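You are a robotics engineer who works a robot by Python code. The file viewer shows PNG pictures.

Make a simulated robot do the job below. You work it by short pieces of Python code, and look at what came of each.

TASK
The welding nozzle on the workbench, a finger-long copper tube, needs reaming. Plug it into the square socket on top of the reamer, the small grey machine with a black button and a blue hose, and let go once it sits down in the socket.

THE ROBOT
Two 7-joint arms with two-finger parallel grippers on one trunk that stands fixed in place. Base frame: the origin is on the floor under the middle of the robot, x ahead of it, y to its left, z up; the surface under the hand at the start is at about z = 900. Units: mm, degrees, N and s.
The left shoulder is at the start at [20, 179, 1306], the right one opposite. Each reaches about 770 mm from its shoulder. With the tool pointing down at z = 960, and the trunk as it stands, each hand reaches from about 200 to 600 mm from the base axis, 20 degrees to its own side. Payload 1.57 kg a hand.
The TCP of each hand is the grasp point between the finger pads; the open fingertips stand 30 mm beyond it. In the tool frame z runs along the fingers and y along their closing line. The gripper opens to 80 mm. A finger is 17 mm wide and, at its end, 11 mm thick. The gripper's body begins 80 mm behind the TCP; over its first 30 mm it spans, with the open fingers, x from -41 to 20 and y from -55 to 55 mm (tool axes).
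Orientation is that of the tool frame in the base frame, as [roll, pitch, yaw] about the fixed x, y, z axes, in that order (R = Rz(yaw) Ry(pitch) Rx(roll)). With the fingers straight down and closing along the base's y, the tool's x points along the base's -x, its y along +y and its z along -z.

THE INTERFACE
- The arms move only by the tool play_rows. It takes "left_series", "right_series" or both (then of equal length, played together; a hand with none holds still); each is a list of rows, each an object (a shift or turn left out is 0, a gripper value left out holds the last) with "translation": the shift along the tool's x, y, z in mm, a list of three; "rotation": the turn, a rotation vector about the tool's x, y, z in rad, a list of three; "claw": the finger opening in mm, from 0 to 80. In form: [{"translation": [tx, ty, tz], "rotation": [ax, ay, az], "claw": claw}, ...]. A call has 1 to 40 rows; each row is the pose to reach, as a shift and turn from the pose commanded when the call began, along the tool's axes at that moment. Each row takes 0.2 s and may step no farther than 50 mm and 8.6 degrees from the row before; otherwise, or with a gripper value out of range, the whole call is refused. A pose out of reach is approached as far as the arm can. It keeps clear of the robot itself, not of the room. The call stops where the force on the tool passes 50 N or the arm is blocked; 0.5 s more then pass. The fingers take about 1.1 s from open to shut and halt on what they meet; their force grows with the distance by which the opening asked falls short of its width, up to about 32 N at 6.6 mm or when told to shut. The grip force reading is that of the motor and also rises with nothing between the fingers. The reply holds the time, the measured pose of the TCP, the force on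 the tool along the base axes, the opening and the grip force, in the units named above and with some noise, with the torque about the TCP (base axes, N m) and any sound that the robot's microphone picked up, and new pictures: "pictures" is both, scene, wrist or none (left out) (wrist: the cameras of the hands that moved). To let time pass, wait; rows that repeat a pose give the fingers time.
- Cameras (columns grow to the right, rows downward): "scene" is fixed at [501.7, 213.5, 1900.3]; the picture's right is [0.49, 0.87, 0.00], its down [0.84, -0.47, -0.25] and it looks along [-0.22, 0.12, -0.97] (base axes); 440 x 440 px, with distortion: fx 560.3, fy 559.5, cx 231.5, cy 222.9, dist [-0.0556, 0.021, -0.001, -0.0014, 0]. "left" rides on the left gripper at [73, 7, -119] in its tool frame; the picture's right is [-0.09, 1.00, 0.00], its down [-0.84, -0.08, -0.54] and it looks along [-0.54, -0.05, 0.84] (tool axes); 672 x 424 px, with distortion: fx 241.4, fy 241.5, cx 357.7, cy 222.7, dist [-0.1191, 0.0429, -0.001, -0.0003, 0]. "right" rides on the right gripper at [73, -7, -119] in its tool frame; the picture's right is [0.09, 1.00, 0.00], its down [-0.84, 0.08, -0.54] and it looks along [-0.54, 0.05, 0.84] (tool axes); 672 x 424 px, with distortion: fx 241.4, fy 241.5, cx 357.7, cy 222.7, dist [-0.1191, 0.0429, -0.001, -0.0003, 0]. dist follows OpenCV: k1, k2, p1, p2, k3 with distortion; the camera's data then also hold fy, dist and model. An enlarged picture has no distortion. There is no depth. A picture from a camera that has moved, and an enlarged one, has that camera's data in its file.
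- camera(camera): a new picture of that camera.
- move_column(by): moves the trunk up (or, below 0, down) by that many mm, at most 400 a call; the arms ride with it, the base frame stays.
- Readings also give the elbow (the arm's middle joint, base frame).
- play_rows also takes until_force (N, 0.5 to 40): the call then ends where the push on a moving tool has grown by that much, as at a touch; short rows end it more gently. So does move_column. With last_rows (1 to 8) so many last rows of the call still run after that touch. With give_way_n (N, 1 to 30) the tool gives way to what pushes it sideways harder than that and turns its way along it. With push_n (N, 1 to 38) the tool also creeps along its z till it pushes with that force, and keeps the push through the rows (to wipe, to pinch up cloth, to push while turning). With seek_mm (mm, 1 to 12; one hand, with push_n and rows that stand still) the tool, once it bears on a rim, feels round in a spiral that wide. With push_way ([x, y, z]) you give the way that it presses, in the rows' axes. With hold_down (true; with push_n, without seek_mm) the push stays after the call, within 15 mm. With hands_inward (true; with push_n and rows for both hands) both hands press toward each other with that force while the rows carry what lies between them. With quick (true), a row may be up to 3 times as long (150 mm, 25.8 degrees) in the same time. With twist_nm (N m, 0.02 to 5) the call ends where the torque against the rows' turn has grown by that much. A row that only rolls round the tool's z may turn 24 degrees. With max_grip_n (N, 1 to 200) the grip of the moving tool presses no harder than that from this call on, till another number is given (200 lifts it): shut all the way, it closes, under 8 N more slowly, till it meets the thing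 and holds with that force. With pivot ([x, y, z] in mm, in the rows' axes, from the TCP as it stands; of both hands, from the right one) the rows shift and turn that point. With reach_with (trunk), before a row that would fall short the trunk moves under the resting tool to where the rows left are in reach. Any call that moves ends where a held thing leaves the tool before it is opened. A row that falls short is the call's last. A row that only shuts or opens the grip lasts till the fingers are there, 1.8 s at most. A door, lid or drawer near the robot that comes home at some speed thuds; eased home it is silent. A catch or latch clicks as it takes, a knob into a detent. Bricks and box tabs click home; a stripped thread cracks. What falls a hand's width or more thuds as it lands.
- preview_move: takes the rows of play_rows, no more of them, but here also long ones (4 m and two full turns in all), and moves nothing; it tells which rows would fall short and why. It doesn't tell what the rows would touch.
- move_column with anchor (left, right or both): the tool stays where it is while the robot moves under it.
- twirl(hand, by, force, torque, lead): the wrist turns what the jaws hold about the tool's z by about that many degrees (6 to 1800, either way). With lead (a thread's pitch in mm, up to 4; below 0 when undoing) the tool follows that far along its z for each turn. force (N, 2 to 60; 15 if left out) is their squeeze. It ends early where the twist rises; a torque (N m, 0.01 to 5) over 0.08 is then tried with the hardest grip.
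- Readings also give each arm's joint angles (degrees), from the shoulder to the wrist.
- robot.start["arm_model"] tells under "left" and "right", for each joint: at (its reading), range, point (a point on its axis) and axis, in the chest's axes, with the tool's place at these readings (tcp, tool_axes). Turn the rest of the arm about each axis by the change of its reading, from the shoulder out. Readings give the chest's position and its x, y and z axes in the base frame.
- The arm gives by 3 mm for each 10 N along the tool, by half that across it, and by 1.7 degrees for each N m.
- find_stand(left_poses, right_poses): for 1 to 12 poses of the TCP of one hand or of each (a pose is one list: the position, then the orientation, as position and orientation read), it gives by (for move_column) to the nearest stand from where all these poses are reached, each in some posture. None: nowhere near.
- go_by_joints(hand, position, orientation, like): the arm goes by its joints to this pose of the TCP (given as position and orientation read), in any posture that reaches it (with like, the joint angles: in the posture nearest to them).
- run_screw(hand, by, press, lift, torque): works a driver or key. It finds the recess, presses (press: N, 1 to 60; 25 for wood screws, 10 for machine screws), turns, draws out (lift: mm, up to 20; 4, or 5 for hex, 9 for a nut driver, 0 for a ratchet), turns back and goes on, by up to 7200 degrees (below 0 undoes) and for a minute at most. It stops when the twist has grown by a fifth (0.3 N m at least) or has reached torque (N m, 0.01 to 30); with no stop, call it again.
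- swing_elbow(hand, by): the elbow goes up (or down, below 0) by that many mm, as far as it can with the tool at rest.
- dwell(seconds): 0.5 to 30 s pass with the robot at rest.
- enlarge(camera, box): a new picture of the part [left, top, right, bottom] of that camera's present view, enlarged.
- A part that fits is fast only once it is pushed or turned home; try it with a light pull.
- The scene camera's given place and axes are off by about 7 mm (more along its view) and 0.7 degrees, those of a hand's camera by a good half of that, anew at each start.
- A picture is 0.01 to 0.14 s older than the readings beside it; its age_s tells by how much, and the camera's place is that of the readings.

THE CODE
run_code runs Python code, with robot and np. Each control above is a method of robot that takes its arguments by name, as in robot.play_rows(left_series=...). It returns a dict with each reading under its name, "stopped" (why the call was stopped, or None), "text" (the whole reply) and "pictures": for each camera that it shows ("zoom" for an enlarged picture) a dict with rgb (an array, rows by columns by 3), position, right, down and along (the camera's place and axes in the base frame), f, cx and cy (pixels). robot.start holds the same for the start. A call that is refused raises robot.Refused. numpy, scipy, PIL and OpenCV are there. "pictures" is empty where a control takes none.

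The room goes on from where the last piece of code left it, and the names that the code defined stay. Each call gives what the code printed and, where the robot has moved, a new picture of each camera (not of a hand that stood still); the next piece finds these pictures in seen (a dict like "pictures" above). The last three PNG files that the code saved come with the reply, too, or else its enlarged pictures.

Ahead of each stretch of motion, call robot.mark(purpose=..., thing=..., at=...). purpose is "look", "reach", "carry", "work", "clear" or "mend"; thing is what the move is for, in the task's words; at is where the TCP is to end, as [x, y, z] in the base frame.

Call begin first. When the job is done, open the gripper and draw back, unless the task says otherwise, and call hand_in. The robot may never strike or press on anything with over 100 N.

Request:
begin()

```text
The code runs in /workdir/runs/start0.
t: 0.0
left_position: [333.6, 411.3, 1317.2]
left_orientation: [-179.8, 0.0, 179.9]
left_ft_force: [0.2, 0.7, 0.1]
left_moment: [0.0, 0.0, -0.04]
left_finger_gap: 80.1
left_gripper_force: 0.1
left_joint angles: [-9.4, 121.5, 21.7, 85.9, 120.9, -101.3, 7.7]
left_elbow: [73.4, 423.2, 1461.2]
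right_position: [443.0, 6.4, 1256.6]
right_orientation: [-180.0, 0.0, -180.0]
right_ft_force: [-0.4, -0.4, -0.1]
right_moment: [-0.02, -0.03, -0.01]
right_finger_gap: 80.0
right_gripper_force: 0.0
right_joint angles: [102.0, 10.8, -75.6, 71.4, -83.7, 109.4, -116.9]
right_elbow: [301.7, -209.5, 1374.0]
trunk travel left (down, up): [-359.0, 211.0]
chest position: [0.5, 0.2, 1306.3]
chest axes: [[1.0, 0.0, 0.0], [0.0, 1.0, 0.0], [0.0, 0.0, 1.0]]
at 0 s; pictures: scene, right, left
```

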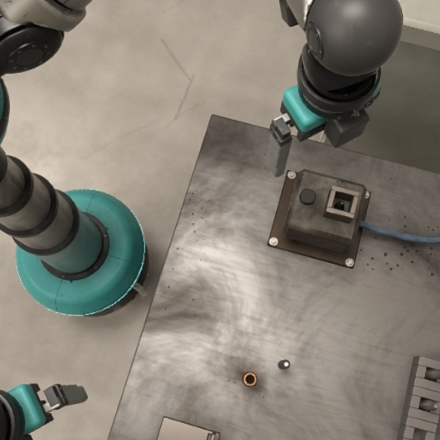

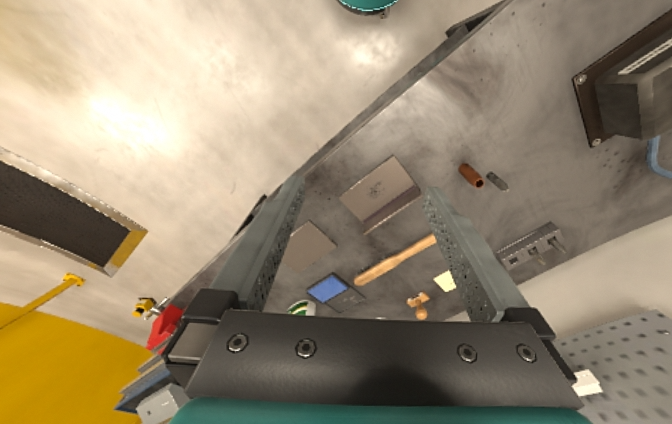

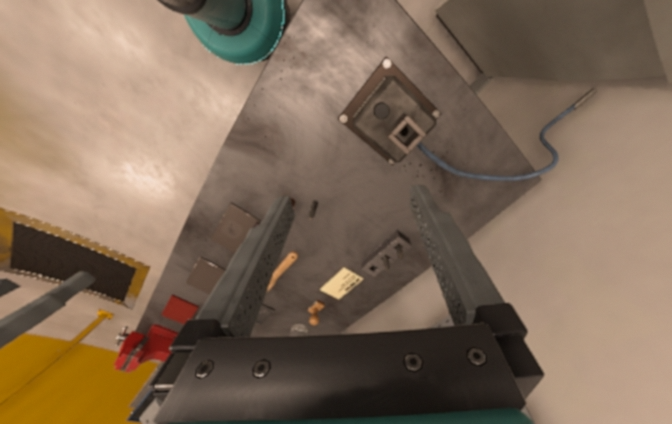

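```python
from PIL import Image
import cv2
print(robot.start.keys())
for k,p in robot.start['pictures'].items():
    print(k,{a:(b if a!='rgb' else b.shape) for a,b in p.items()})
print(robot.start['arm_model'])
z1=robot.enlarge(camera='scene',box=[260,160,380,280])['pictures']['zoom']
z2=robot.enlarge(camera='scene',box=[225,335,305,415])['pictures']['zoom']
z3=robot.enlarge(camera='right',box=[440,145,520,205])['pictures']['zoom']
for z in (z1,z2,z3): print({a:(b if a!='rgb' else b.shape) for a,b in z.items()})
```

```text
dict_keys(['stopped', 'text', 't', 'left_position', 'left_orientation', 'left_ft_force', 'left_moment', 'left_finger_gap', 'left_gripper_force', 'left_joint angles', 'left_elbow', 'right_position', 'right_orientation', 'right_ft_force', 'right_moment', 'right_finger_gap', 'right_gripper_force', 'right_joint angles', 'right_elbow', 'trunk travel left (down, up)', 'chest position', 'chest axes', 'pictures', 'arm_model'])
scene {'position': array([ 501.7,  213.5, 1900.3]), 'right': array([0.4883, 0.8727, 0.    ]), 'down': array([ 0.8441, -0.4723, -0.2539]), 'along': array([-0.2216,  0.124 , -0.9672]), 'f': 560.3, 'cx': 231.5, 'cy': 222.9, 'fy': 559.5, 'dist': array([-0.0556,  0.021 , -0.001 , -0.0014,  0.    ]), 'model': 'radial', 'age_s': 0.016, 'rgb': (440, 440, 3)}
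right {'position': array([ 3.6910e+02, -1.2000e+00,  1.3752e+03]), 'right': array([-0.0916,  0.9957, -0.0012]), 'down': array([0.8369, 0.0777, 0.5418]), 'along': array([ 0.5396,  0.0486, -0.8405]), 'f': 241.4, 'cx': 357.7, 'cy': 222.7, 'fy': 241.5, 'dist': array([-0.1191,  0.0429, -0.001 , -0.0003,  0.    ]), 'model': 'radial', 'age_s': 0.045, 'rgb': (424, 672, 3)}
left {'position': array([ 260.2,  416.9, 1436.1]), 'right': array([ 9.210e-02,  9.958e-01, -9.000e-04]), 'down': array([ 0.8363, -0.0768,  0.5429]), 'along': array([ 0.5405, -0.0507, -0.8398]), 'f': 241.4, 'cx': 357.7, 'cy': 222.7, 'fy': 241.5, 'dist': array([-0.1191,  0.0429, -0.001 , -0.0003,  0.    ]), 'model': 'radial', 'age_s': 0.032, 'rgb': (424, 672, 3)}
{'left': {'at': [-9.4, 121.48, 21.71, 85.88, 120.9, -101.29, 7.69], 'range': [[-66.0, 170.0], [-23.0, 147.0], [-147.0, 147.0], [2.0, 144.0], [-164.0, 164.0], [-115.0, 115.0], [-172.0, 172.0]], 'point': [[20.0, 113.2, 0.0], [20.0, 179.2, 0.0], [27.4, 253.7, 45.0], [72.2, 422.1, 154.5], [156.3, 435.3, 185.6], [333.9, 411.2, 221.5], [333.9, 411.2, 166.5]], 'axis': [[0.0, -1.0, 0.0], [0.9866, 0.0, -0.1633], [-0.0853, -0.8529, -0.5151], [0.2356, 0.4851, -0.8421], [-0.9717, 0.1315, -0.1961], [-0.1343, -0.9909, 0.0014], [-0.0002, 0.0014, 1.0]], 'slides': [False, False, False, False, False, False, False], 'tcp': [333.9, 410.9, 11.5], 'tool_axes': [[-1.0, 0.0006, -0.0002], [0.0006, 1.0, -0.0014], [0.0002, -0.0014, -1.0]]}, 'right': {'at': [102.02, 10.81, -75.56, 71.36, -83.69, 109.41, -116.87], 'range': [[-66.0, 170.0], [-23.0, 147.0], [-147.0, 147.0], [2.0, 144.0], [-164.0, 164.0], [-115.0, 115.0], [-172.0, 172.0]], 'point': [[20.0, -113.2, 0.0], [20.0, -179.2, 0.0], [103.9, -195.6, 17.9], [303.3, -206.9, 67.5], [364.6, -148.2, 99.1], [442.5, 5.6, 159.8], [442.5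, 5.6, 104.8]], 'axis': [[0.0, -1.0, 0.0], [0.2082, 0.0, -0.9781], [0.9607, -0.1876, 0.2045], [-0.2474, -0.245, 0.9374], [0.4263, 0.8413, 0.3324], [-0.892, 0.452, 0.0], [0.0, 0.0001, -1.0]], 'slides': [False, False, False, False, False, False, False], 'tcp': [442.5, 5.6, -50.2], 'tool_axes': [[-1.0, 0.0, 0.0], [0.0, 1.0, 0.0001], [0.0, 0.0001, -1.0]]}}
{'position': array([ 501.7,  213.5, 1900.3]), 'right': array([0.4883, 0.8727, 0.    ]), 'down': array([ 0.8441, -0.4723, -0.2539]), 'along': array([-0.2216,  0.124 , -0.9672]), 'f': 2039.9, 'cx': -103.9, 'cy': 230.3, 'age_s': 0.016, 'rgb': (440, 440, 3)}
{'position': array([ 501.7,  213.5, 1900.3]), 'right': array([0.4883, 0.8727, 0.    ]), 'down': array([ 0.8441, -0.4723, -0.2539]), 'along': array([-0.2216,  0.124 , -0.9672]), 'f': 3025.6, 'cx': 37.1, 'cy': -607.9, 'age_s': 0.016, 'rgb': (440, 440, 3)}
{'position': array([ 3.6910e+02, -1.2000e+00,  1.3752e+03]), 'right': array([-0.0916,  0.9957, -0.0012]), 'down': array([0.8369, 0.0777, 0.5418]), 'along': array([ 0.5396,  0.0486, -0.8405]), 'f': 1584.2, 'cx': -502.9, 'cy': 539.6, 'age_s': 0.045, 'rgb': (422, 672, 3)}
at 0 s; pictures: 002_zoom.png, 003_zoom.png, 004_zoom.png
```

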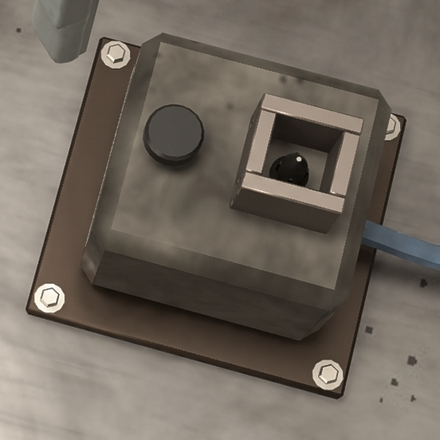

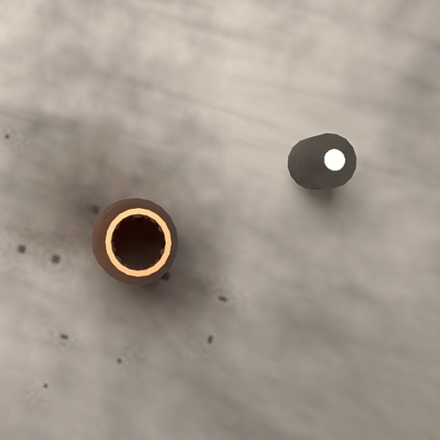

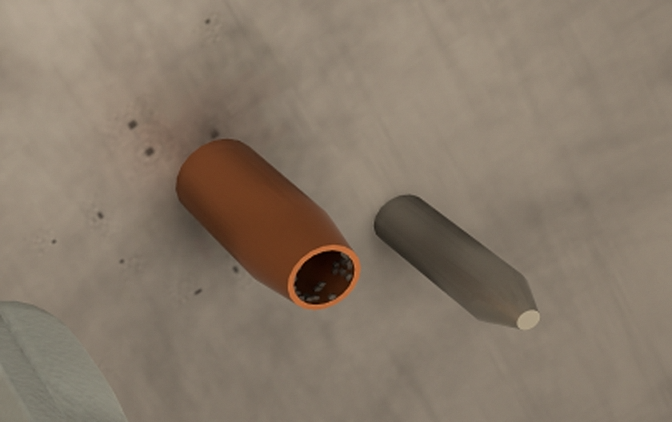

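```python
def ray(p,u,v):
    if 'dist' in p and p.get('dist') is not None:
        K=np.array([[p['f'],0,p['cx']],[0,p.get('fy',p['f']),p['cy']],[0,0,1.]])
        x,y=cv2.undistortPointsIter(np.array([[[u,v]]],float),K,np.array(p['dist']),None,None,(3,100,1e-9))[0,0]
    else:
        x,y=(u-p['cx'])/p['f'],(v-p['cy'])/p['f']
    d=x*np.array(p['right'])+y*np.array(p['down'])+np.array(p['along'])
    return np.array(p['position'],float),d/np.linalg.norm(d)
def atz(p,u,v,z):
    o,d=ray(p,u,v); return o+d*(z-o[2])/d[2]
def tri(*rs):
    A=np.zeros((3,3));b=np.zeros(3)
    for o,d in rs:
        M=np.eye(3)-np.outer(d,d);A+=M;b+=M@o
    x=np.linalg.solve(A,b)
    return x,[round(float(np.linalg.norm(np.cross(x-o,d))),2) for o,d in rs]
def proj(p,X):
    q=np.array(X,float)-p['position'];x,y,z=q@p['right'],q@p['down'],q@p['along'];x/=z;y/=z
    if p.get('dist') is not None:
        k1,k2,p1,p2,k3=p['dist'];r=x*x+y*y;s=1+k1*r+k2*r*r+k3*r**3
        x,y=x*s+2*p1*x*y+p2*(r+2*x*x),y*s+p1*(r+2*y*y)+2*p2*x*y
    return np.array([p['cx']+p['f']*x,p['cy']+p.get('fy',p['f'])*y])
np.set_printoptions(precision=2,suppress=True)
print('nozzle top',tri(ray(z2,138.5,242),ray(z3,324.5,276.5)))
print('punch top',tri(ray(z2,334.5,159.5),ray(z3,528.5,319.5)))
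z4=robot.enlarge(camera='left',box=[330,50,450,170])['pictures']['zoom']
z5=robot.enlarge(camera='right',box=[560,10,672,170])['pictures']['zoom']
z6=robot.enlarge(camera='scene',box=[310,170,378,238])['pictures']['zoom']
```

```text
nozzle top (array([525.36, 234.68, 975.31]), [5.52, 5.52])
punch top (array([533.3 , 296.95, 973.4 ]), [5.44, 5.44])
at 0 s; pictures: 005_zoom.png, 006_zoom.png, 007_zoom.png
```

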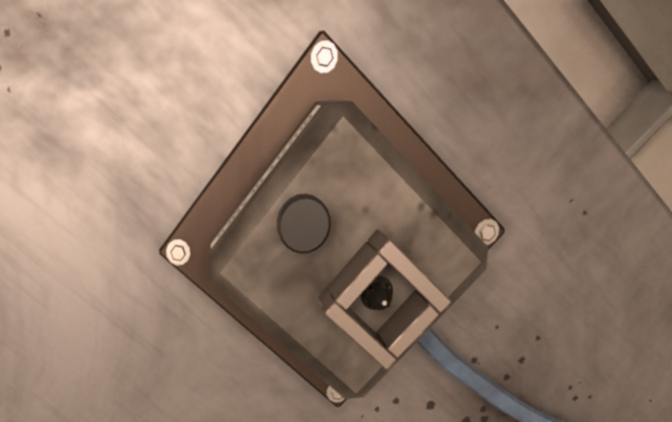

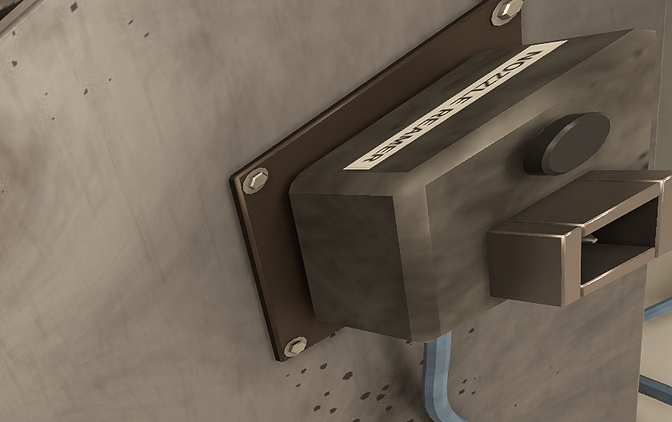

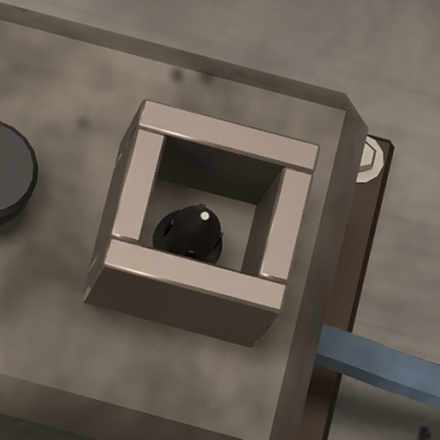

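```python
S=[(144,99),(319,143),(281,312),(105,266)];L=[(390,240),(450,302),(390,368),(326,309)]
P=[]
for s,l in zip(S,L):
    x,e=tri(ray(z6,*s),ray(z4,*l));P.append(x);print(x,e)
P=np.array(P);print(P.mean(0),[np.linalg.norm(P[i]-P[(i+1)%4]) for i in range(4)])
print('pin',tri(ray(z6,205,216),ray(z4,384.5,303)))
print('bolts')
for s,l in zip([(116,53),(390,126),(328,374),(49,298)],[(324,56),(487,231),(335,393),(177,251)]):
    print(tri(ray(z1,*s),ray(z4,*l)))
for r,l in zip([(507,10),(295,346),(256,180)],[(324,56),(335,393),(177,251)]):
    print('RL',tri(ray(z5,*r),ray(z4,*l)))
for r,s in zip([(507,10),(295,346),(256,180)],[(116,53),(328,374),(49,298)]):
    print('RS',tri(ray(z5,*r),ray(z1,*s)))
print('sock D',tri(ray(z5,563,236),ray(z4,326,309)),'C',tri(ray(z5,562,306),ray(z4,390,368)))
print('button',tri(ray(z1,173,133),ray(z4,304,224)),tri(ray(z5,576,142),ray(z4,304,224)))
```

```text
[ 327.81  492.84 1039.9 ] [4.52, 4.52]
[ 359.1   524.55 1037.61] [5.57, 5.57]
[ 390.9   495.76 1031.76] [4.44, 4.44]
[ 358.56  463.27 1032.32] [4.92, 4.92]
[ 359.09  494.1  1035.4 ] [np.float64(44.60663991408999), np.float64(43.29179538816263), np.float64(45.843847483450986), np.float64(43.33128652136587)]
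pin (array([ 359.28,  493.53, 1027.2 ]), [4.99, 4.99])
bolts
(array([252.29, 473.96, 937.03]), [4.36, 4.36])
(array([349.08, 577.35, 915.09]), [7.01, 7.01])
(array([441.02, 481.18, 921.1 ]), [6.4, 6.4])
(array([342.08, 383.68, 925.09]), [4.41, 4.41])
RL (array([246.75, 470.94, 924.66]), [2.88, 2.88])
RL (array([432.2 , 473.64, 927.35]), [3.66, 3.66])
RL (array([336.61, 379.69, 925.94]), [2.62, 2.62])
RS (array([243.68, 485.35, 909.32]), [3.82, 3.82])
RS (array([436.94, 493.47, 904.66]), [5.54, 5.54])
RS (array([337.65, 390.49, 910.54]), [4.77, 4.77])
sock D (array([ 353.18,  457.9 , 1035.44]), [2.35, 2.35]) C (array([ 384.74,  490.02, 1034.64]), [3.44, 3.44])
button (array([ 319.98,  453.58, 1021.99]), [4.01, 4.01]) (array([ 315.05,  449.49, 1018.65]), [3.41, 3.41])
at 0 s; pictures: none, as the robot has not moved
```

```python
z7=robot.enlarge(camera='left',box=[255,180,345,240])['pictures']['zoom']
z8=robot.enlarge(camera='left',box=[385,170,475,230])['pictures']['zoom']
z9=robot.enlarge(camera='left',box=[310,220,430,305])['pictures']['zoom']
from scipy.spatial.transform import Rotation as Rot
def RT(o): return Rot.from_euler('xyz',o,degrees=True).as_matrix()
R0=RT(robot.start['left_orientation']);p0=np.array(robot.start['left_position'])
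for x in(-8.5,8.5):
    print(x,proj(z7,p0+R0@[x,-40,30]),proj(z7,p0+R0@[x,-51,30]),proj(z8,p0+R0@[x,40,30]),proj(z8,p0+R0@[x,51,30]))
```

```text
-8.5 [375.09 214.83] [270.3 223.3] [239.74 223.53] [348.86 214.71]
8.5 [338.57  64.33] [227.98  73.75] [247.58  67.35] [363.08  57.51]
at 0 s; pictures: 008_zoom.png, 009_zoom.png, 010_zoom.png
```

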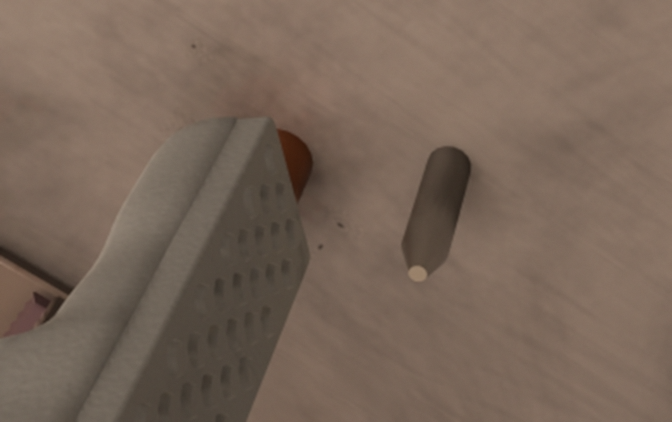

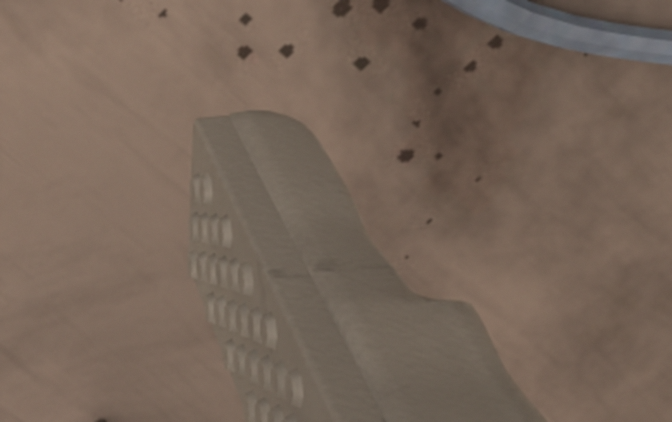

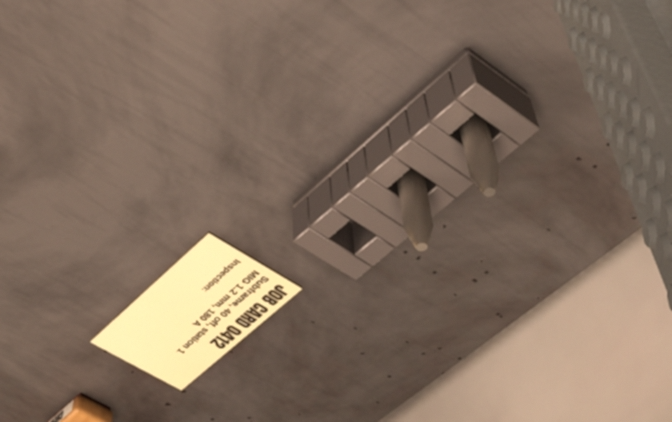

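```python
z10=robot.enlarge(camera='right',box=[255,155,345,215])['pictures']['zoom']
z11=robot.enlarge(camera='right',box=[385,165,475,225])['pictures']['zoom']
z12=robot.enlarge(camera='right',box=[420,205,580,305])['pictures']['zoom']
R0r=RT(robot.start['right_orientation']);p0r=np.array(robot.start['right_position'])
for x in(-8.5,8.5):
    print(x,proj(z10,p0r+R0r@[x,-40,30]),proj(z11,p0r+R0r@[x,40,30]))
for z in (z4,z7,z8,z9,z3,z5,z10): print(z['position'],z['right']*1000,z['along']*1000,z['f'])
```

```text
-8.5 [350.88 336.87] [212.61 330.4 ]
8.5 [344.55 181.23] [250.05 182.02]
[ 260.2  416.9 1436.1] [ 92.1 995.8  -0.9] [ 540.5  -50.7 -839.8] 777.4
[ 260.2  416.9 1436.1] [ 92.1 995.8  -0.9] [ 540.5  -50.7 -839.8] 1662.4
[ 260.2  416.9 1436.1] [ 92.1 995.8  -0.9] [ 540.5  -50.7 -839.8] 1646.2
[ 260.2  416.9 1436.1] [ 92.1 995.8  -0.9] [ 540.5  -50.7 -839.8] 1171.0
[ 369.1   -1.2 1375.2] [-91.6 995.7  -1.2] [ 539.6   48.6 -840.5] 1584.2
[ 369.1   -1.2 1375.2] [-91.6 995.7  -1.2] [ 539.6   48.6 -840.5] 586.5
[ 369.1   -1.2 1375.2] [-91.6 995.7  -1.2] [ 539.6   48.6 -840.5] 1646.2
at 0 s; pictures: 011_zoom.png, 012_zoom.png, 013_zoom.png
```

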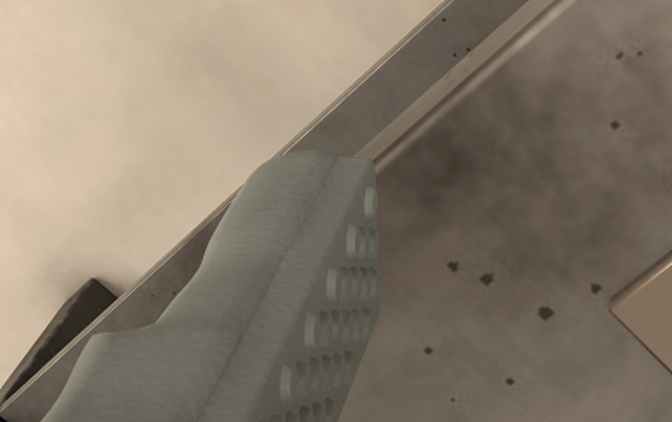

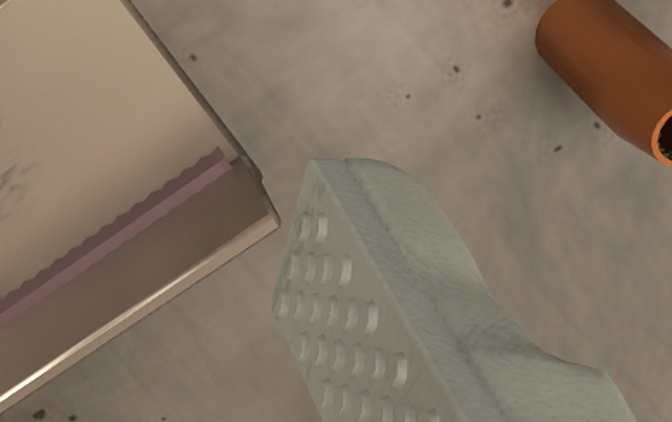

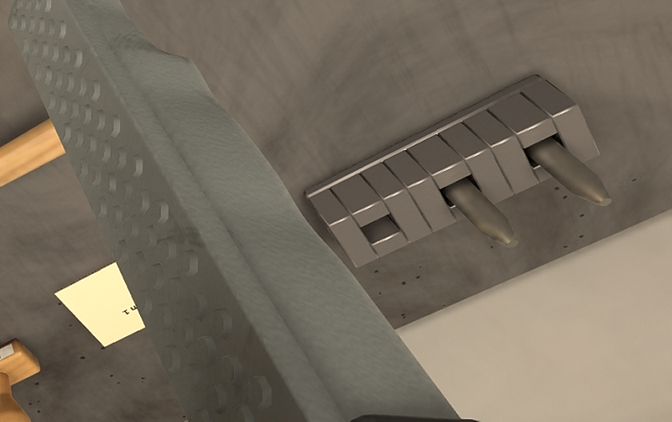

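```python
from scipy.optimize import least_squares
def corr(p,c):
    B=np.array([p['right'],p['down'],p['along']]).T
    q={k:v for k,v in p.items()}
    B2=B@Rot.from_rotvec(np.radians(c[3:6])).as_matrix()
    q['position']=p['position']+B@c[:3];q['right'],q['down'],q['along']=B2.T
    return q
obs=[] # cam, pic, name, uv, sigma
def add(cam,p,name,uv,s): obs.append((cam,p,name,np.array(uv,float),s))
for n,s,l in zip('ABCD',S,L): add('scene',z6,'s'+n,s,3);add('left',z4,'s'+n,l,1.5)
add('right',z5,'sD',(563,236),2);add('right',z5,'sC',(562,306),2)
add('scene',z6,'pin',(205,216),1.5);add('left',z4,'pin',(384.5,303),1);add('right',z5,'pin',(596,240),1.5)
for n,s,l in zip('ABCD',[(116,53),(390,126),(328,374),(49,298)],[(324,56),(487,231),(335,393),(177,251)]):
    add('scene',z1,'b'+n,s,2);add('left',z4,'b'+n,l,1.5)
for n,r in zip('ACD',[(509,10),(297,347),(258,181)]): add('right',z5,'b'+n,r,2)
add('scene',z2,'noz',(138.5,242),1.5);add('right',z3,'noz',(324.5,276.5),1.5)
add('scene',z2,'punch',(334.5,159.5),1.5);add('right',z3,'punch',(528.5,319.5),1.5);add('left',z7,'punch',(417.5,273),1.5)
for n,l,r in zip(['c1','c2','c3','r1','r2'],[(210,233),(91,342),(181,390),(490,191),(421,246)],[(116,263),(55,293),(105,346),(606,202),(511,243)]):
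    add('left',z9,n,l,1.5);add('right',z12,n,r,1.5)
fixed={}
for n,t,p,uv in [('l1',[8.5,-40,30],z7,(271,118)),('l2',[-8.5,-40,30],z7,(310,257)),('l3',[8.5,40,30],z8,(196,119)),('l4',[-8.5,40,30],z8,(191,272))]:
    fixed[n]=p0+R0@t;add('left',p,n,uv,7)
for n,t,p,uv in [('q1',[8.5,-40,30],z10,(375,161)),('q2',[-8.5,-40,30],z10,(380,312)),('q3',[8.5,40,30],z11,(311,161)),('q4',[-8.5,40,30],z11,(273,310))]:
    fixed[n]=p0r+R0r@t;add('right',p,n,uv,7)
def BA(verbose=True):
    names=sorted({o[2] for o in obs}-set(fixed))
    X0=[tri(*[ray(o[1],*o[3]) for o in obs if o[2]==n])[0] for n in names]
    cams=['scene','left','right']
    def un(v): return {c:v[6*i:6*i+6] for i,c in enumerate(cams)},{**fixed,**{n:v[18+3*i:21+3*i] for i,n in enumerate(names)}}
    def f(v):
        C,X=un(v);r=[]
        for cam,p,n,uv,s in obs: r+=list((proj(corr(p,C[cam]),X[n])-uv)/s)
        r+=list(C['scene']/[5,5,8,.5,.5,.5])+list(C['left']/[3,3,3,.3,.3,.3])+list(C['right']/[3,3,3,.3,.3,.3])
        for g in (['sA','sB','sC','sD'],['bA','bB','bC','bD'],['c1','c2','c3']):
            z=np.array([X[n][2] for n in g]);r+=list((z-z.mean())/.3)
        return np.array(r)
    s=least_squares(f,np.r_[np.zeros(18),np.ravel(X0)],loss='soft_l1')
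    C,X=un(s.x);sd=np.sqrt(np.diag(np.linalg.inv(s.jac.T@s.jac)));_,SD=un(sd)
    if verbose:
        print('cost',s.cost,C)
        for n in names: print(n,X[n],SD[n],[ (o[0][0],np.round(proj(corr(o[1],C[o[0]]),X[n])-o[3],1).tolist()) for o in obs if o[2]==n])
        for n in fixed: print(n,[np.round(proj(corr(o[1],C[o[0]]),X[n])-o[3],1).tolist() for o in obs if o[2]==n])
    return C,X
C,X=BA()
```

```text
cost 97.34148984897253 {'scene': array([ 3.89,  2.21, 15.23,  0.12, -0.28, -0.13]), 'left': array([ 3.49, -5.05,  2.49,  0.02,  0.74,  0.03]), 'right': array([-4.09,  1.11,  5.1 , -0.13, -0.11,  0.18])}
bA [246.71 482.67 906.83] [1.68 3.06 4.01] [('s', [0.2, -0.1]), ('l', [0.0, 0.1]), ('r', [-0.2, -0.4])]
bB [345.86 582.44 906.8 ] [2.01 4.14 4.01] [('s', [-2.2, -1.5]), ('l', [0.7, 2.0])]
bC [438.98 487.9  906.84] [1.92 3.48 4.01] [('s', [-1.1, 0.1]), ('l', [1.1, -0.2]), ('r', [-0.5, 0.8])]
bD [339.74 389.35 906.83] [1.6  2.73 4.  ] [('s', [0.1, -1.7]), ('l', [0.0, 0.7]), ('r', [-1.0, -0.3])]
c1 [813.18 335.91 893.35] [6.88 4.3  6.64] [('l', [-1.8, 58.0]), ('r', [64.2, -0.8])]
c2 [852.37 253.26 893.46] [6.88 3.5  6.63] [('l', [0.6, -0.7]), ('r', [-0.8, 0.3])]
c3 [905.82 306.89 893.47] [7.71 4.13 6.63] [('l', [0.9, -0.8]), ('r', [-1.2, 0.2])]
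noz [526.62 233.58 971.61] [2.08 2.29 3.82] [('s', [0.0, -0.1]), ('r', [-0.1, 0.1])]
pin [ 357.04  499.81 1011.93] [1.37 2.7  3.03] [('s', [-0.1, 0.1]), ('l', [-0.0, -0.3]), ('r', [0.2, 0.7])]
punch [534.43 295.3  970.28] [2.05 2.48 3.42] [('s', [0.4, 0.3]), ('r', [0.1, -0.4]), ('l', [-0.3, -0.0])]
r1 [668.58 501.29 977.39] [3.58 4.18 3.97] [('l', [-0.0, -0.0]), ('r', [0.0, 0.0])]
r2 [704.36 465.37 976.67] [3.9  4.04 4.04] [('l', [-0.0, -0.3]), ('r', [0.0, 0.3])]
sA [ 325.26  500.1  1019.98] [1.46 2.58 2.91] [('s', [1.3, 2.3]), ('l', [-0.2, -1.3])]
sB [ 357.11  531.79 1019.99] [1.58 2.89 2.91] [('s', [-0.1, 5.0]), ('l', [0.6, -1.3])]
sC [ 388.83  500.99 1019.9 ] [1.47 2.82 2.9 ] [('s', [1.5, -0.6]), ('l', [-2.1, -0.0]), ('r', [1.0, 0.5])]
sD [ 356.64  468.68 1019.93] [1.44 2.49 2.89] [('s', [-0.8, -2.5]), ('l', [0.2, 2.0]), ('r', [-0.4, -0.7])]
l1 [[1.8, -4.6]]
l2 [[2.5, 7.0]]
l3 [[-1.1, -2.0]]
l4 [[-2.2, 0.3]]
q1 [[2.4, -3.9]]
q2 [[2.8, 6.8]]
q3 [[-1.7, -3.2]]
q4 [[-5.1, 2.0]]
at 0 s; pictures: none, as the robot has not moved
```

```python
obs[:]=[o for o in obs if o[2]!='c1']
def BA(verbose=True,extra=None):
    names=sorted({o[2] for o in obs}-set(fixed))
    X0=[tri(*[ray(o[1],*o[3]) for o in obs if o[2]==n])[0] for n in names]
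    cams=['scene','left','right']
    def un(v): return {c:v[6*i:6*i+6] for i,c in enumerate(cams)},{**fixed,**{n:v[18+3*i:21+3*i] for i,n in enumerate(names)}}
    def f(v):
        C,X=un(v);r=[]
        for cam,p,n,uv,s in obs: r+=list((proj(corr(p,C[cam]),X[n])-uv)/s)
        r+=list(C['scene']/[5,5,10,.5,.5,.5])+list(C['left']/[3,3,4,.3,.3,.3])+list(C['right']/[3,3,4,.3,.3,.3])
        for g in (['sA','sB','sC','sD'],['bA','bB','bC','bD'],['c2','c3']):
            z=np.array([X[n][2] for n in g]);r+=list((z-z.mean())/.3)
        r.append((X['c2'][2]-900)/4)
        if extra: r+=extra(X)
        return np.array(r)
    s=least_squares(f,np.r_[np.zeros(18),np.ravel(X0)],loss='soft_l1')
    C,X=un(s.x);sd=np.sqrt(np.diag(np.linalg.inv(s.jac.T@s.jac)));_,SD=un(sd)
    if verbose:
        print('cost',s.cost,C)
        for n in names: print(n,X[n],SD[n],[ (o[0][0],np.round(proj(corr(o[1],C[o[0]]),X[n])-o[3],1).tolist()) for o in obs if o[2]==n])
        for n in fixed: print(n,[np.round(proj(corr(o[1],C[o[0]]),X[n])-o[3],1).tolist() for o in obs if o[2]==n])
    return C,X
C,X=BA()
up=np.array([0,0,1.])
r5=corr(z5,C['right']);r3=corr(z3,C['right']);s6=corr(z6,C['scene']);s2=corr(z2,C['scene'])
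print('socket foot',tri((X['sD'],up),ray(r5,489,232)),tri((X['sC'],up),ray(r5,493,294)))
print('scene foot',tri((X['sD'],up),ray(s6,84,300)),tri((X['sC'],up),ray(s6,254,346)))
I=np.array([atz(s6,*uv,X['sA'][2]) for uv in [(164,136),(283,166),(259,275),(139,243)]])
print(I,[np.linalg.norm(I[i]-I[(i+1)%4]) for i in range(4)])
print('inner floor',tri((I[1],up),ray(s6,257,205)))
def circ(img,p,c,r,col):
    pts=np.array([proj(p,np.array(c)+r*np.array([np.cos(a),np.sin(a),0])) for a in np.linspace(0,2*np.pi,60)])
    cv2.polylines(img,[np.round(pts*16).astype(np.int32)],True,col,1,cv2.LINE_AA,4)
im=z3['rgb'].copy();n=X['noz']
circ(im,r3,n,9.6,(0,255,0))
for dz in (20,72): circ(im,r3,n-[0,0,dz],12.5,(0,255,255))
Image.fromarray(im).save('a.png')
```

```text
cost 15.318511701161992 {'scene': array([ 3.94,  1.71, 16.37,  0.07, -0.34, -0.03]), 'left': array([ 4.38, -5.15,  2.7 , -0.01,  0.44,  0.  ]), 'right': array([-4.1 ,  0.95,  5.27, -0.18, -0.1 ,  0.13])}
bA [247.08 480.89 908.04] [1.64 2.15 3.05] [('s', [0.1, 0.2]), ('l', [-0.0, 0.2]), ('r', [0.2, -0.4])]
bB [346.02 580.06 908.02] [2.   2.84 3.05] [('s', [-2.6, -1.3]), ('l', [0.8, 1.9])]
bC [438.7  485.92 908.07] [1.86 2.45 3.03] [('s', [-1.2, 0.0]), ('l', [1.5, -0.2]), ('r', [-0.9, 0.8])]
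bD [339.72 387.72 908.05] [1.62 1.95 3.03] [('s', [0.1, -1.4]), ('l', [0.1, 0.8]), ('r', [-1.0, -0.6])]
c2 [846.79 251.24 899.34] [4.33 2.57 3.37] [('l', [-0.2, -0.2]), ('r', [0.2, 0.4])]
c3 [899.54 304.33 899.35] [4.87 2.9  3.38] [('l', [0.1, -0.3]), ('r', [-0.1, 0.3])]
noz [525.82 232.28 973.72] [1.72 1.74 2.43] [('s', [0.0, -0.0]), ('r', [-0.0, 0.0])]
pin [ 357.02  498.18 1012.72] [1.37 1.81 2.4 ] [('s', [0.0, 0.1]), ('l', [-0.1, -0.4]), ('r', [0.1, 1.0])]
punch [533.61 293.8  972.1 ] [1.69 1.77 2.05] [('s', [0.3, 0.2]), ('r', [0.0, -0.6]), ('l', [-0.1, 0.4])]
r1 [666.71 498.64 979.43] [2.7  2.74 2.57] [('l', [0.0, 0.1]), ('r', [-0.0, -0.1])]
r2 [702.24 462.84 978.85] [2.86 2.69 2.57] [('l', [-0.0, -0.1]), ('r', [0.0, 0.2])]
sA [ 325.35  498.59 1020.72] [1.47 1.78 2.31] [('s', [1.6, 2.2]), ('l', [-0.3, -1.4])]
sB [ 357.15  530.08 1020.73] [1.59 1.96 2.31] [('s', [0.0, 5.0]), ('l', [0.5, -1.3])]
sC [ 388.7   499.34 1020.65] [1.44 1.98 2.29] [('s', [1.6, -0.8]), ('l', [-2.2, -0.1]), ('r', [0.8, 0.7])]
sD [ 356.58  467.19 1020.67] [1.43 1.71 2.29] [('s', [-0.6, -2.6]), ('l', [0.1, 1.9]), ('r', [-0.2, -0.6])]
l1 [[1.3, -4.7]]
l2 [[2.5, 6.8]]
l3 [[-0.7, -2.3]]
l4 [[-1.5, 0.4]]
q1 [[2.0, -4.5]]
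q2 [[2.3, 6.4]]
q3 [[-1.2, -2.8]]
q4 [[-4.8, 2.5]]
socket foot (array([356.91, 467.2 , 988.34]), [0.33, 0.33]) (array([388.04, 499.36, 986.86]), [0.66, 0.66])
scene foot (array([356.63, 467.22, 986.8 ]), [0.06, 0.06]) (array([388.57, 499.29, 986.12]), [0.14, 0.14])
[[ 335.42  497.81 1020.72]
 [ 356.73  519.7  1020.72]
 [ 377.9   499.25 1020.72]
 [ 356.25  477.55 1020.72]] [np.float64(30.544924322790685), np.float64(29.434958063277474), np.float64(30.656188914622337), np.float64(29.061732961028106)]
inner floor (array([356.78, 519.72, 987.39]), [0.06, 0.06])
at 0 s; pictures: a.png
```

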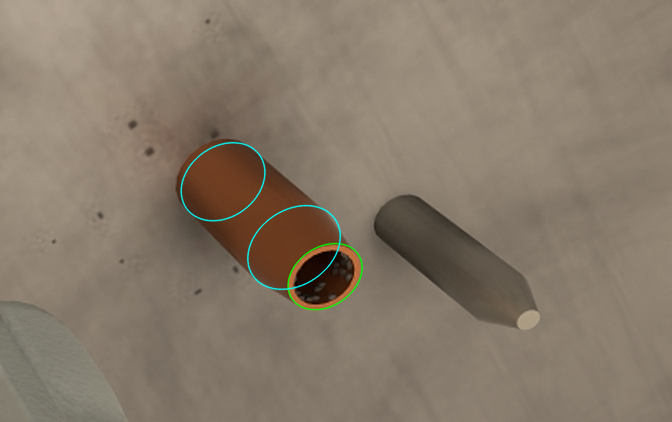

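```python
Rd=RT([180,0,180])
def rows_to(pc,Rc,pts,Rs=None,claws=None):
    out=[]
    for i,p in enumerate(pts):
        r={'translation':(Rc.T@(np.array(p,float)-pc)).tolist()}
        if Rs is not None: r['rotation']=Rot.from_matrix(Rc.T@Rs[i]).as_rotvec().tolist()
        if claws is not None: r['claw']=float(claws[i])
        out.append(r)
    return out
def bez(ctrl,n):
    ctrl=np.array(ctrl,float);from math import comb
    k=len(ctrl)-1;t=np.linspace(0,1,400)[:,None]
    c=sum(comb(k,i)*t**i*(1-t)**(k-i)*ctrl[i] for i in range(k+1))
    s=np.r_[0,np.cumsum(np.linalg.norm(np.diff(c,axis=0),axis=1))];s/=s[-1]
    u=np.arange(1,n+1)/n;u=(1-np.cos(np.pi*u))/2
    return np.array([np.interp(u,s,c[:,j]) for j in range(3)]).T,u
print(robot.preview_move(left_series=rows_to(p0,Rd,[[526,232,1030],[526,232,970],[526,232,1080],[440,370,1130],[357,499,1115],[357,499,1055],[357,499,1180]]))['text'])
print(robot.find_stand(left_poses=[[526,232,970,180,0,180],[357,499,1055,180,0,180],[357,499,1180,180,0,180]])['text'])
```

```text
left hand would fall short: row 1, 2, 3 (row 1: joint 1, 2 at its end (1 is at the shoulder); short by 54.0 mm and 0.0 degrees; another posture of the arm reaches the last pose; with reach_with the robot looks for a place from which the rows are in reach)
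by: 0.0
at 0 s; pictures: scene
```

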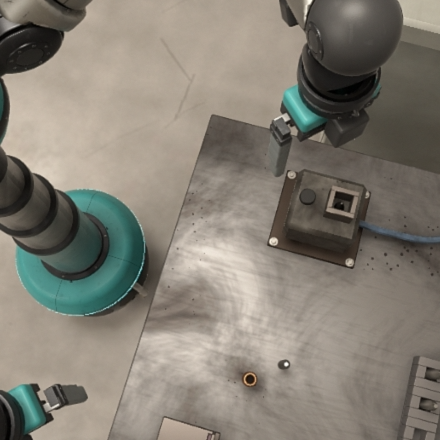

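```python
M=robot.start['arm_model']['left'];q0=np.array(M['at']);rng=np.array(M['range']);chest=np.array(robot.start['chest position'])
def fk(q,allp=False):
    R=np.eye(3);t=np.zeros(3);pts=[]
    for i in range(7):
        a=np.array(M['axis'][i]);p=np.array(M['point'][i]);pts.append(R@p+t+chest)
        Ri=Rot.from_rotvec(a/np.linalg.norm(a)*np.radians(q[i]-q0[i])).as_matrix()
        t=R@(p-Ri@p)+t;R=R@Ri
    P=R@np.array(M['tcp'])+t+chest;RR=R@np.array(M['tool_axes']).T
    return (P,RR,np.array(pts)) if allp else (P,RR)
def ik(P,R,qs,w=0.02):
    def f(q):
        p,r=fk(q);return np.r_[p-P,300*Rot.from_matrix(r@R.T).as_rotvec(),w*(q-qs)]
    s=least_squares(f,np.clip(qs,rng[:,0]+3.01,rng[:,1]-3.01),bounds=(rng[:,0]+3,rng[:,1]-3))
    return s.x,np.linalg.norm(s.fun[:6])
rs=np.random.RandomState(0);sols=[]
for i in range(60):
    qs=q0+rs.randn(7)*(0 if i==0 else 50)
    q,e=ik(np.array([526,232,1030.]),Rd,qs)
    if e<1: sols.append((np.abs(q-q0).max(),q))
sols.sort(key=lambda s:s[0])
for d,q in sols: print(round(d),q.round(0),fk(q,True)[2][3].round(0))
```

```text
89 [ 71.  33. -67.  60.  70. -93.  24.] [ 269.  316. 1235.]
90 [ 67.  31. -57.  60.  63. -97.  22.] [ 268.  309. 1219.]
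91 [ 66.  31. -55.  60.  61. -98.  22.] [ 268.  308. 1216.]
94 [  62.   28.  -45.   60.   53. -102.   19.] [ 267.  297. 1200.]
94 [  62.   27.  -44.   60.   52. -102.   19.] [ 267.  296. 1199.]
95 [ 74.  34. -73.  60.  75. -90.  25.] [ 270.  319. 1245.]
95 [  61.   26.  -41.   60.   49. -104.   18.] [ 266.  292. 1195.]
96 [  60.   25.  -38.   60.   46. -105.   16.] [ 266.  287. 1190.]
98 [  59.   23.  -34.   60.   42. -106.   15.] [ 266.  281. 1184.]
98 [  59.   23.  -33.   60.   42. -106.   15.] [ 266.  281. 1184.]
99 [  58.   22.  -30.   60.   39. -108.   13.] [ 266.  276. 1180.]
101 [  57.   21.  -28.   60.   36. -108.   12.] [ 266.  271. 1176.]
102 [  56.   20.  -25.   60.   34. -109.   11.] [ 266.  267. 1174.]
103 [  56.   19.  -23.   60.   32. -110.   10.] [ 266.  263. 1172.]
104 [  56.   18.  -21.   60.   29. -110.    9.] [ 266.  259. 1169.]
107 [  54.   15.  -15.   60.   22. -112.    5.] [ 267.  246. 1164.]
107 [  54.   15.  -15.   60.   22. -112.    5.] [ 267.  246. 1164.]
107 [  54.   15.  -15.   60.   22. -112.    5.] [ 267.  246. 1164.]
128 [  90.   34. -106.   60.   98.  -76.   25.] [ 277.  320. 1299.]
211 [ 58.  -9.  30.  60. 148. 110. 158.] [ 278.  148. 1172.]
220 [  79.   35.  -82.   60.  -99.   87. -155.] [ 272.  322. 1260.]
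at 0 s; pictures: none, as the robot has not moved
```

```python
qh,e=ik(np.array([526,232,1040.]),Rd,np.array([74,34,-73,60,75,-90,25.]));print(qh,e)
for u in np.linspace(0,1,11):
    P_,R_,pts=fk(q0+(qh-q0)*u,True);print(P_.round(0),R_[:,2],pts[3].round(0),pts[5].round(0))
q=qh
for P_ in [[526,232,970],[526,232,1080],[440,370,1130],[357,499,1115],[357,499,1055],[357,499,1160]]:
    q,e=ik(np.array(P_,float),Rd,q);print(P_,q.round(0),round(e,2),fk(q,True)[2][3].round(0))
```

```text
[ 75.35  34.13 -72.91  61.02  75.21 -91.65  24.88] 0.0002444287135392608
[ 334.  411. 1318.] [ 0. -0. -1.] [  73.  422. 1461.] [ 334.  411. 1528.]
[ 319.  463. 1285.] [ 0.05 -0.08 -1.  ] [  50.  446. 1424.] [ 309.  478. 1494.]
[ 309.  495. 1238.] [ 0.07 -0.15 -0.99] [  39.  462. 1381.] [ 294.  527. 1445.]
[ 309.  506. 1182.] [ 0.08 -0.23 -0.97] [  41.  470. 1337.] [ 293.  554. 1386.]
[ 322.  496. 1126.] [ 0.06 -0.3  -0.95] [  56.  470. 1294.] [ 309.  558. 1326.]
[ 346.  468. 1077.] [ 0.03 -0.34 -0.94] [  82.  461. 1258.] [ 340.  540. 1274.]
[ 378.  427. 1040.] [-0.01 -0.36 -0.93] [ 117.  446. 1232.] [ 381.  502. 1236.]
[ 414.  378. 1017.] [-0.06 -0.33 -0.94] [ 157.  423. 1218.] [ 426.  448. 1215.]
[ 452.  326. 1010.] [-0.08 -0.26 -0.96] [ 199.  393. 1216.] [ 469.  382. 1212.]
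[ 489.  277. 1018.] [-0.07 -0.15 -0.99] [ 238.  359. 1227.] [ 503.  308. 1225.]
[ 526.  232. 1040.] [ 0. -0. -1.] [ 271.  320. 1249.] [ 526.  232. 1250.]
[526, 232, 970] [ 69.  31. -75.  55.  73. -83.  22.] 0.0 [ 269.  307. 1220.]
[526, 232, 1080] [ 79.  35. -72.  62.  77. -96.  26.] 0.0 [ 272.  323. 1267.]
[440, 370, 1130] [  80.   62.  -68.   81.   83. -102.   18.] 0.01 [ 180.  424. 1288.]
[357, 499, 1115] [ 76.  81. -69.  80.  87. -96.  -2.] 0.0 [  90.  463. 1299.]
[357, 499, 1055] [ 69.  81. -73.  80.  88. -85.  -2.] 0.0 [  90.  463. 1288.]
[357, 499, 1160] [  81.   80.  -67.   79.   86. -104.   -2.] 0.0 [  97.  462. 1306.]
at 0 s; pictures: none, as the robot has not moved
```

```python
for ctrl in ([p0,[340,410,1120],[526,232,1150],[526,232,1030]],[p0,[340,450,1100],[526,232,1130],[526,232,1030]],[p0,[400,400,1150],[526,232,1130],[526,232,1030]],[p0,[330,330,1150],[526,232,1130],[526,232,1030]]):
    pts,u=bez(ctrl,16)
    r=robot.preview_move(left_series=rows_to(p0,Rd,list(pts)+[[526,232,970],[526,232,1080],[440,370,1130],[357,499,1115],[357,499,1055],[357,499,1160]]))
    print(r['text'])
for G in ([480,280,1130.],[500,255,1110.],[450,300,1150.]):
    qh,e=ik(np.array(G),Rd,np.array([78,45,-68,70,77,-98,22.]));print(G,qh,e)
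    for u in np.linspace(0.1,1,10):
        P_,R_,pts=fk(q0+(qh-q0)*u,True);print('  ',P_.round(0),R_[:,2])
```

```text
left hand would fall short: row 12, 13, 14, 15, 16, 17, 18 (row 12: joint 1, 2 at its end (1 is at the shoulder); short by 5.0 mm and 0.0 degrees; another posture of the arm reaches the last pose; with reach_with the robot looks for a place from which the rows are in reach)
left hand would fall short: row 13, 14, 15, 16, 17, 18 (row 13: joint 1, 2 at its end (1 is at the shoulder); short by 26.0 mm and 0.0 degrees; another posture of the arm reaches the last pose; with reach_with the robot looks for a place from which the rows are in reach)
left hand would fall short: row 12, 13, 14, 15, 16, 17, 18 (row 12: joint 1, 2 at its end (1 is at the shoulder); short by 9.0 mm and 0.0 degrees; another posture of the arm reaches the last pose; with reach_with the robot looks for a place from which the rows are in reach)
left hand would fall short: row 12, 13, 14, 15, 16, 17, 18 (row 12: joint 1, 2 at its end (1 is at the shoulder); short by 3.0 mm and 0.0 degrees; another posture of the arm reaches the last pose; with reach_with the robot looks for a place from which the rows are in reach)
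[480, 280, 1130.0] [  80.13   47.61  -66.88   77.79   79.92 -103.89   27.62] 0.0021249965293727805
   [ 315.  454. 1294.] [ 0.03 -0.05 -1.  ]
   [ 301.  480. 1259.] [ 0.04 -0.12 -0.99]
   [ 298.  490. 1218.] [ 0.05 -0.18 -0.98]
   [ 307.  485. 1177.] [ 0.04 -0.24 -0.97]
   [ 326.  465. 1142.] [ 0.01 -0.28 -0.96]
   [ 353.  435. 1116.] [-0.02 -0.3  -0.95]
   [ 384.  398. 1101.] [-0.04 -0.28 -0.96]
   [ 417.  358. 1099.] [-0.06 -0.22 -0.97]
   [ 450.  318. 1109.] [-0.05 -0.13 -0.99]
   [ 480.  280. 1130.] [-0. -0. -1.]
[500, 255, 1110.0] [  79.32   41.85  -68.23   72.36   77.8  -101.32   27.8 ] 0.0010143459040819157
   [ 316.  457. 1291.] [ 0.03 -0.06 -1.  ]
   [ 303.  485. 1252.] [ 0.05 -0.13 -0.99]
   [ 302.  494. 1206.] [ 0.06 -0.2  -0.98]
   [ 313.  486. 1161.] [ 0.04 -0.27 -0.96]
   [ 335.  463. 1122.] [ 0.02 -0.31 -0.95]
   [ 365.  429. 1093.] [-0.02 -0.33 -0.94]
   [ 399.  387. 1078.] [-0.05 -0.31 -0.95]
   [ 434.  341. 1076.] [-0.07 -0.24 -0.97]
   [ 468.  297. 1087.] [-0.05 -0.14 -0.99]
   [ 500.  255. 1110.] [ 0. -0. -1.]
[450, 300, 1150.0] [  80.6    54.42  -65.26   85.69   83.02 -106.52   29.08] 0.003811953278689235
   [ 313.  450. 1297.] [ 0.02 -0.05 -1.  ]
   [ 299.  474. 1266.] [ 0.03 -0.1  -0.99]
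   [ 293.  483. 1230.] [ 0.03 -0.16 -0.99]
   [ 299.  479. 1195.] [ 0.02 -0.21 -0.98]
   [ 314.  463. 1163.] [ 0.   -0.25 -0.97]
   [ 337.  437. 1140.] [-0.02 -0.26 -0.97]
   [ 364.  405. 1127.] [-0.04 -0.25 -0.97]
   [ 394.  370. 1124.] [-0.05 -0.2  -0.98]
   [ 423.  334. 1132.] [-0.04 -0.11 -0.99]
   [ 450.  300. 1150.] [-0. -0. -1.]
at 0 s; pictures: scene
```

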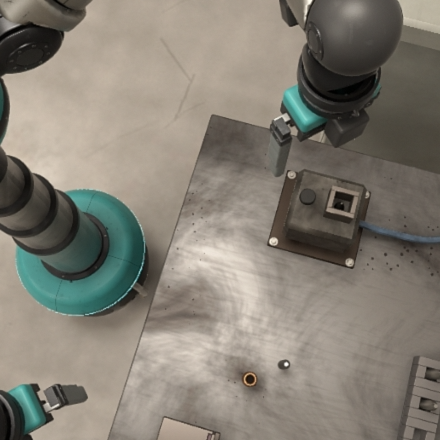

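```python
G=np.array([490,268,1125.]);qh,e=ik(G,Rd,np.array([80,45,-68,75,79,-102,27.]))
robot.mark(purpose='reach',thing='welding nozzle',at=G.tolist())
r=robot.go_by_joints(hand='left',position=G.tolist(),orientation=[180,0,180],like=qh.tolist())
print(r['text'])
w1=robot.camera(camera='left')['pictures']['left']
for n in ('noz','punch','pin','r1','r2','c2'): print(n,proj(corr(w1,C['left']),X[n]))
```

```text
t: 3.5
left_position: [489.7, 268.5, 1125.7]
left_orientation: [-179.9, -0.1, 179.9]
left_ft_force: [-0.4, 0.0, 0.3]
left_moment: [0.03, 0.0, 0.0]
left_finger_gap: 80.1
left_gripper_force: 0.1
left_joint angles: [78.8, 44.1, -64.9, 74.9, 77.4, -104.4, 27.4]
left_elbow: [243.8, 362.8, 1273.2]
right_position: [443.0, 6.4, 1256.5]
right_orientation: [-180.0, 0.0, -180.0]
right_ft_force: [0.0, -0.5, -0.5]
right_moment: [-0.01, 0.0, -0.01]
right_finger_gap: 80.0
right_gripper_force: 0.0
right_joint angles: [101.9, 10.9, -75.6, 71.5, -83.7, 109.3, -116.8]
right_elbow: [301.7, -209.5, 1374.0]
trunk travel left (down, up): [-359.0, 211.0]
chest position: [-0.4, 0.1, 1307.7]
chest axes: [[1.0, 0.0, 0.0], [0.0, 1.0, 0.0], [0.0, 0.0, 1.0]]
noz [326.29 183.51]
punch [378.4  184.57]
pin [ 745.88 -120.12]
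r1 [517.72 258.39]
r2 [489.55 277.15]
c2 [362.1  305.37]
at 4 s; pictures: scene, left
```

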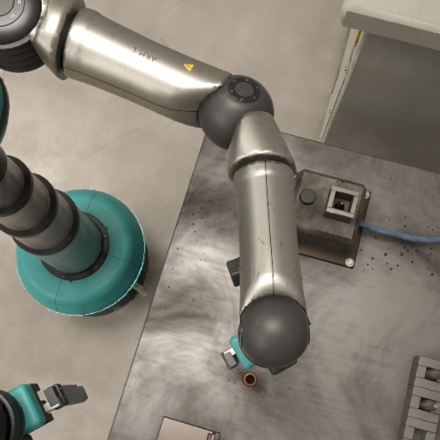

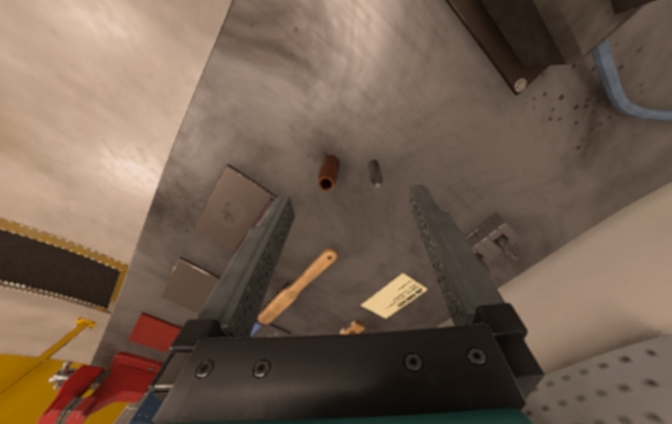

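```python
y1=robot.enlarge(camera='left',box=[305,142,395,202])['pictures']['zoom']
y2=robot.enlarge(camera='left',box=[350,200,540,325])['pictures']['zoom']
y3=robot.enlarge(camera='left',box=[480,55,570,115])['pictures']['zoom']
for p,ns in ((y1,['noz','punch']),(y2,['r1','c2','c3']),(y3,['bC'])):
    for n in ns: print(n,proj(corr(p,C['left']),X[n]))
pc=G.copy()
print(robot.preview_move(left_series=rows_to(pc,Rd,[[526,232,1030],[526,232,970],[526,232,1080],[440,370,1130],[357,499,1115],[357,499,1055],[357,499,1170]]))['text'])
```

```text
noz [172.79 294.26]
punch [533.19 301.86]
r1 [568.73 193.41]
c2 [ 53.36 338.45]
c3 [132.62 381.38]
bC [320.33 198.79]
every row is in reach
at 4 s; pictures: scene, 025_zoom.png, 026_zoom.png, 027_zoom.png
```

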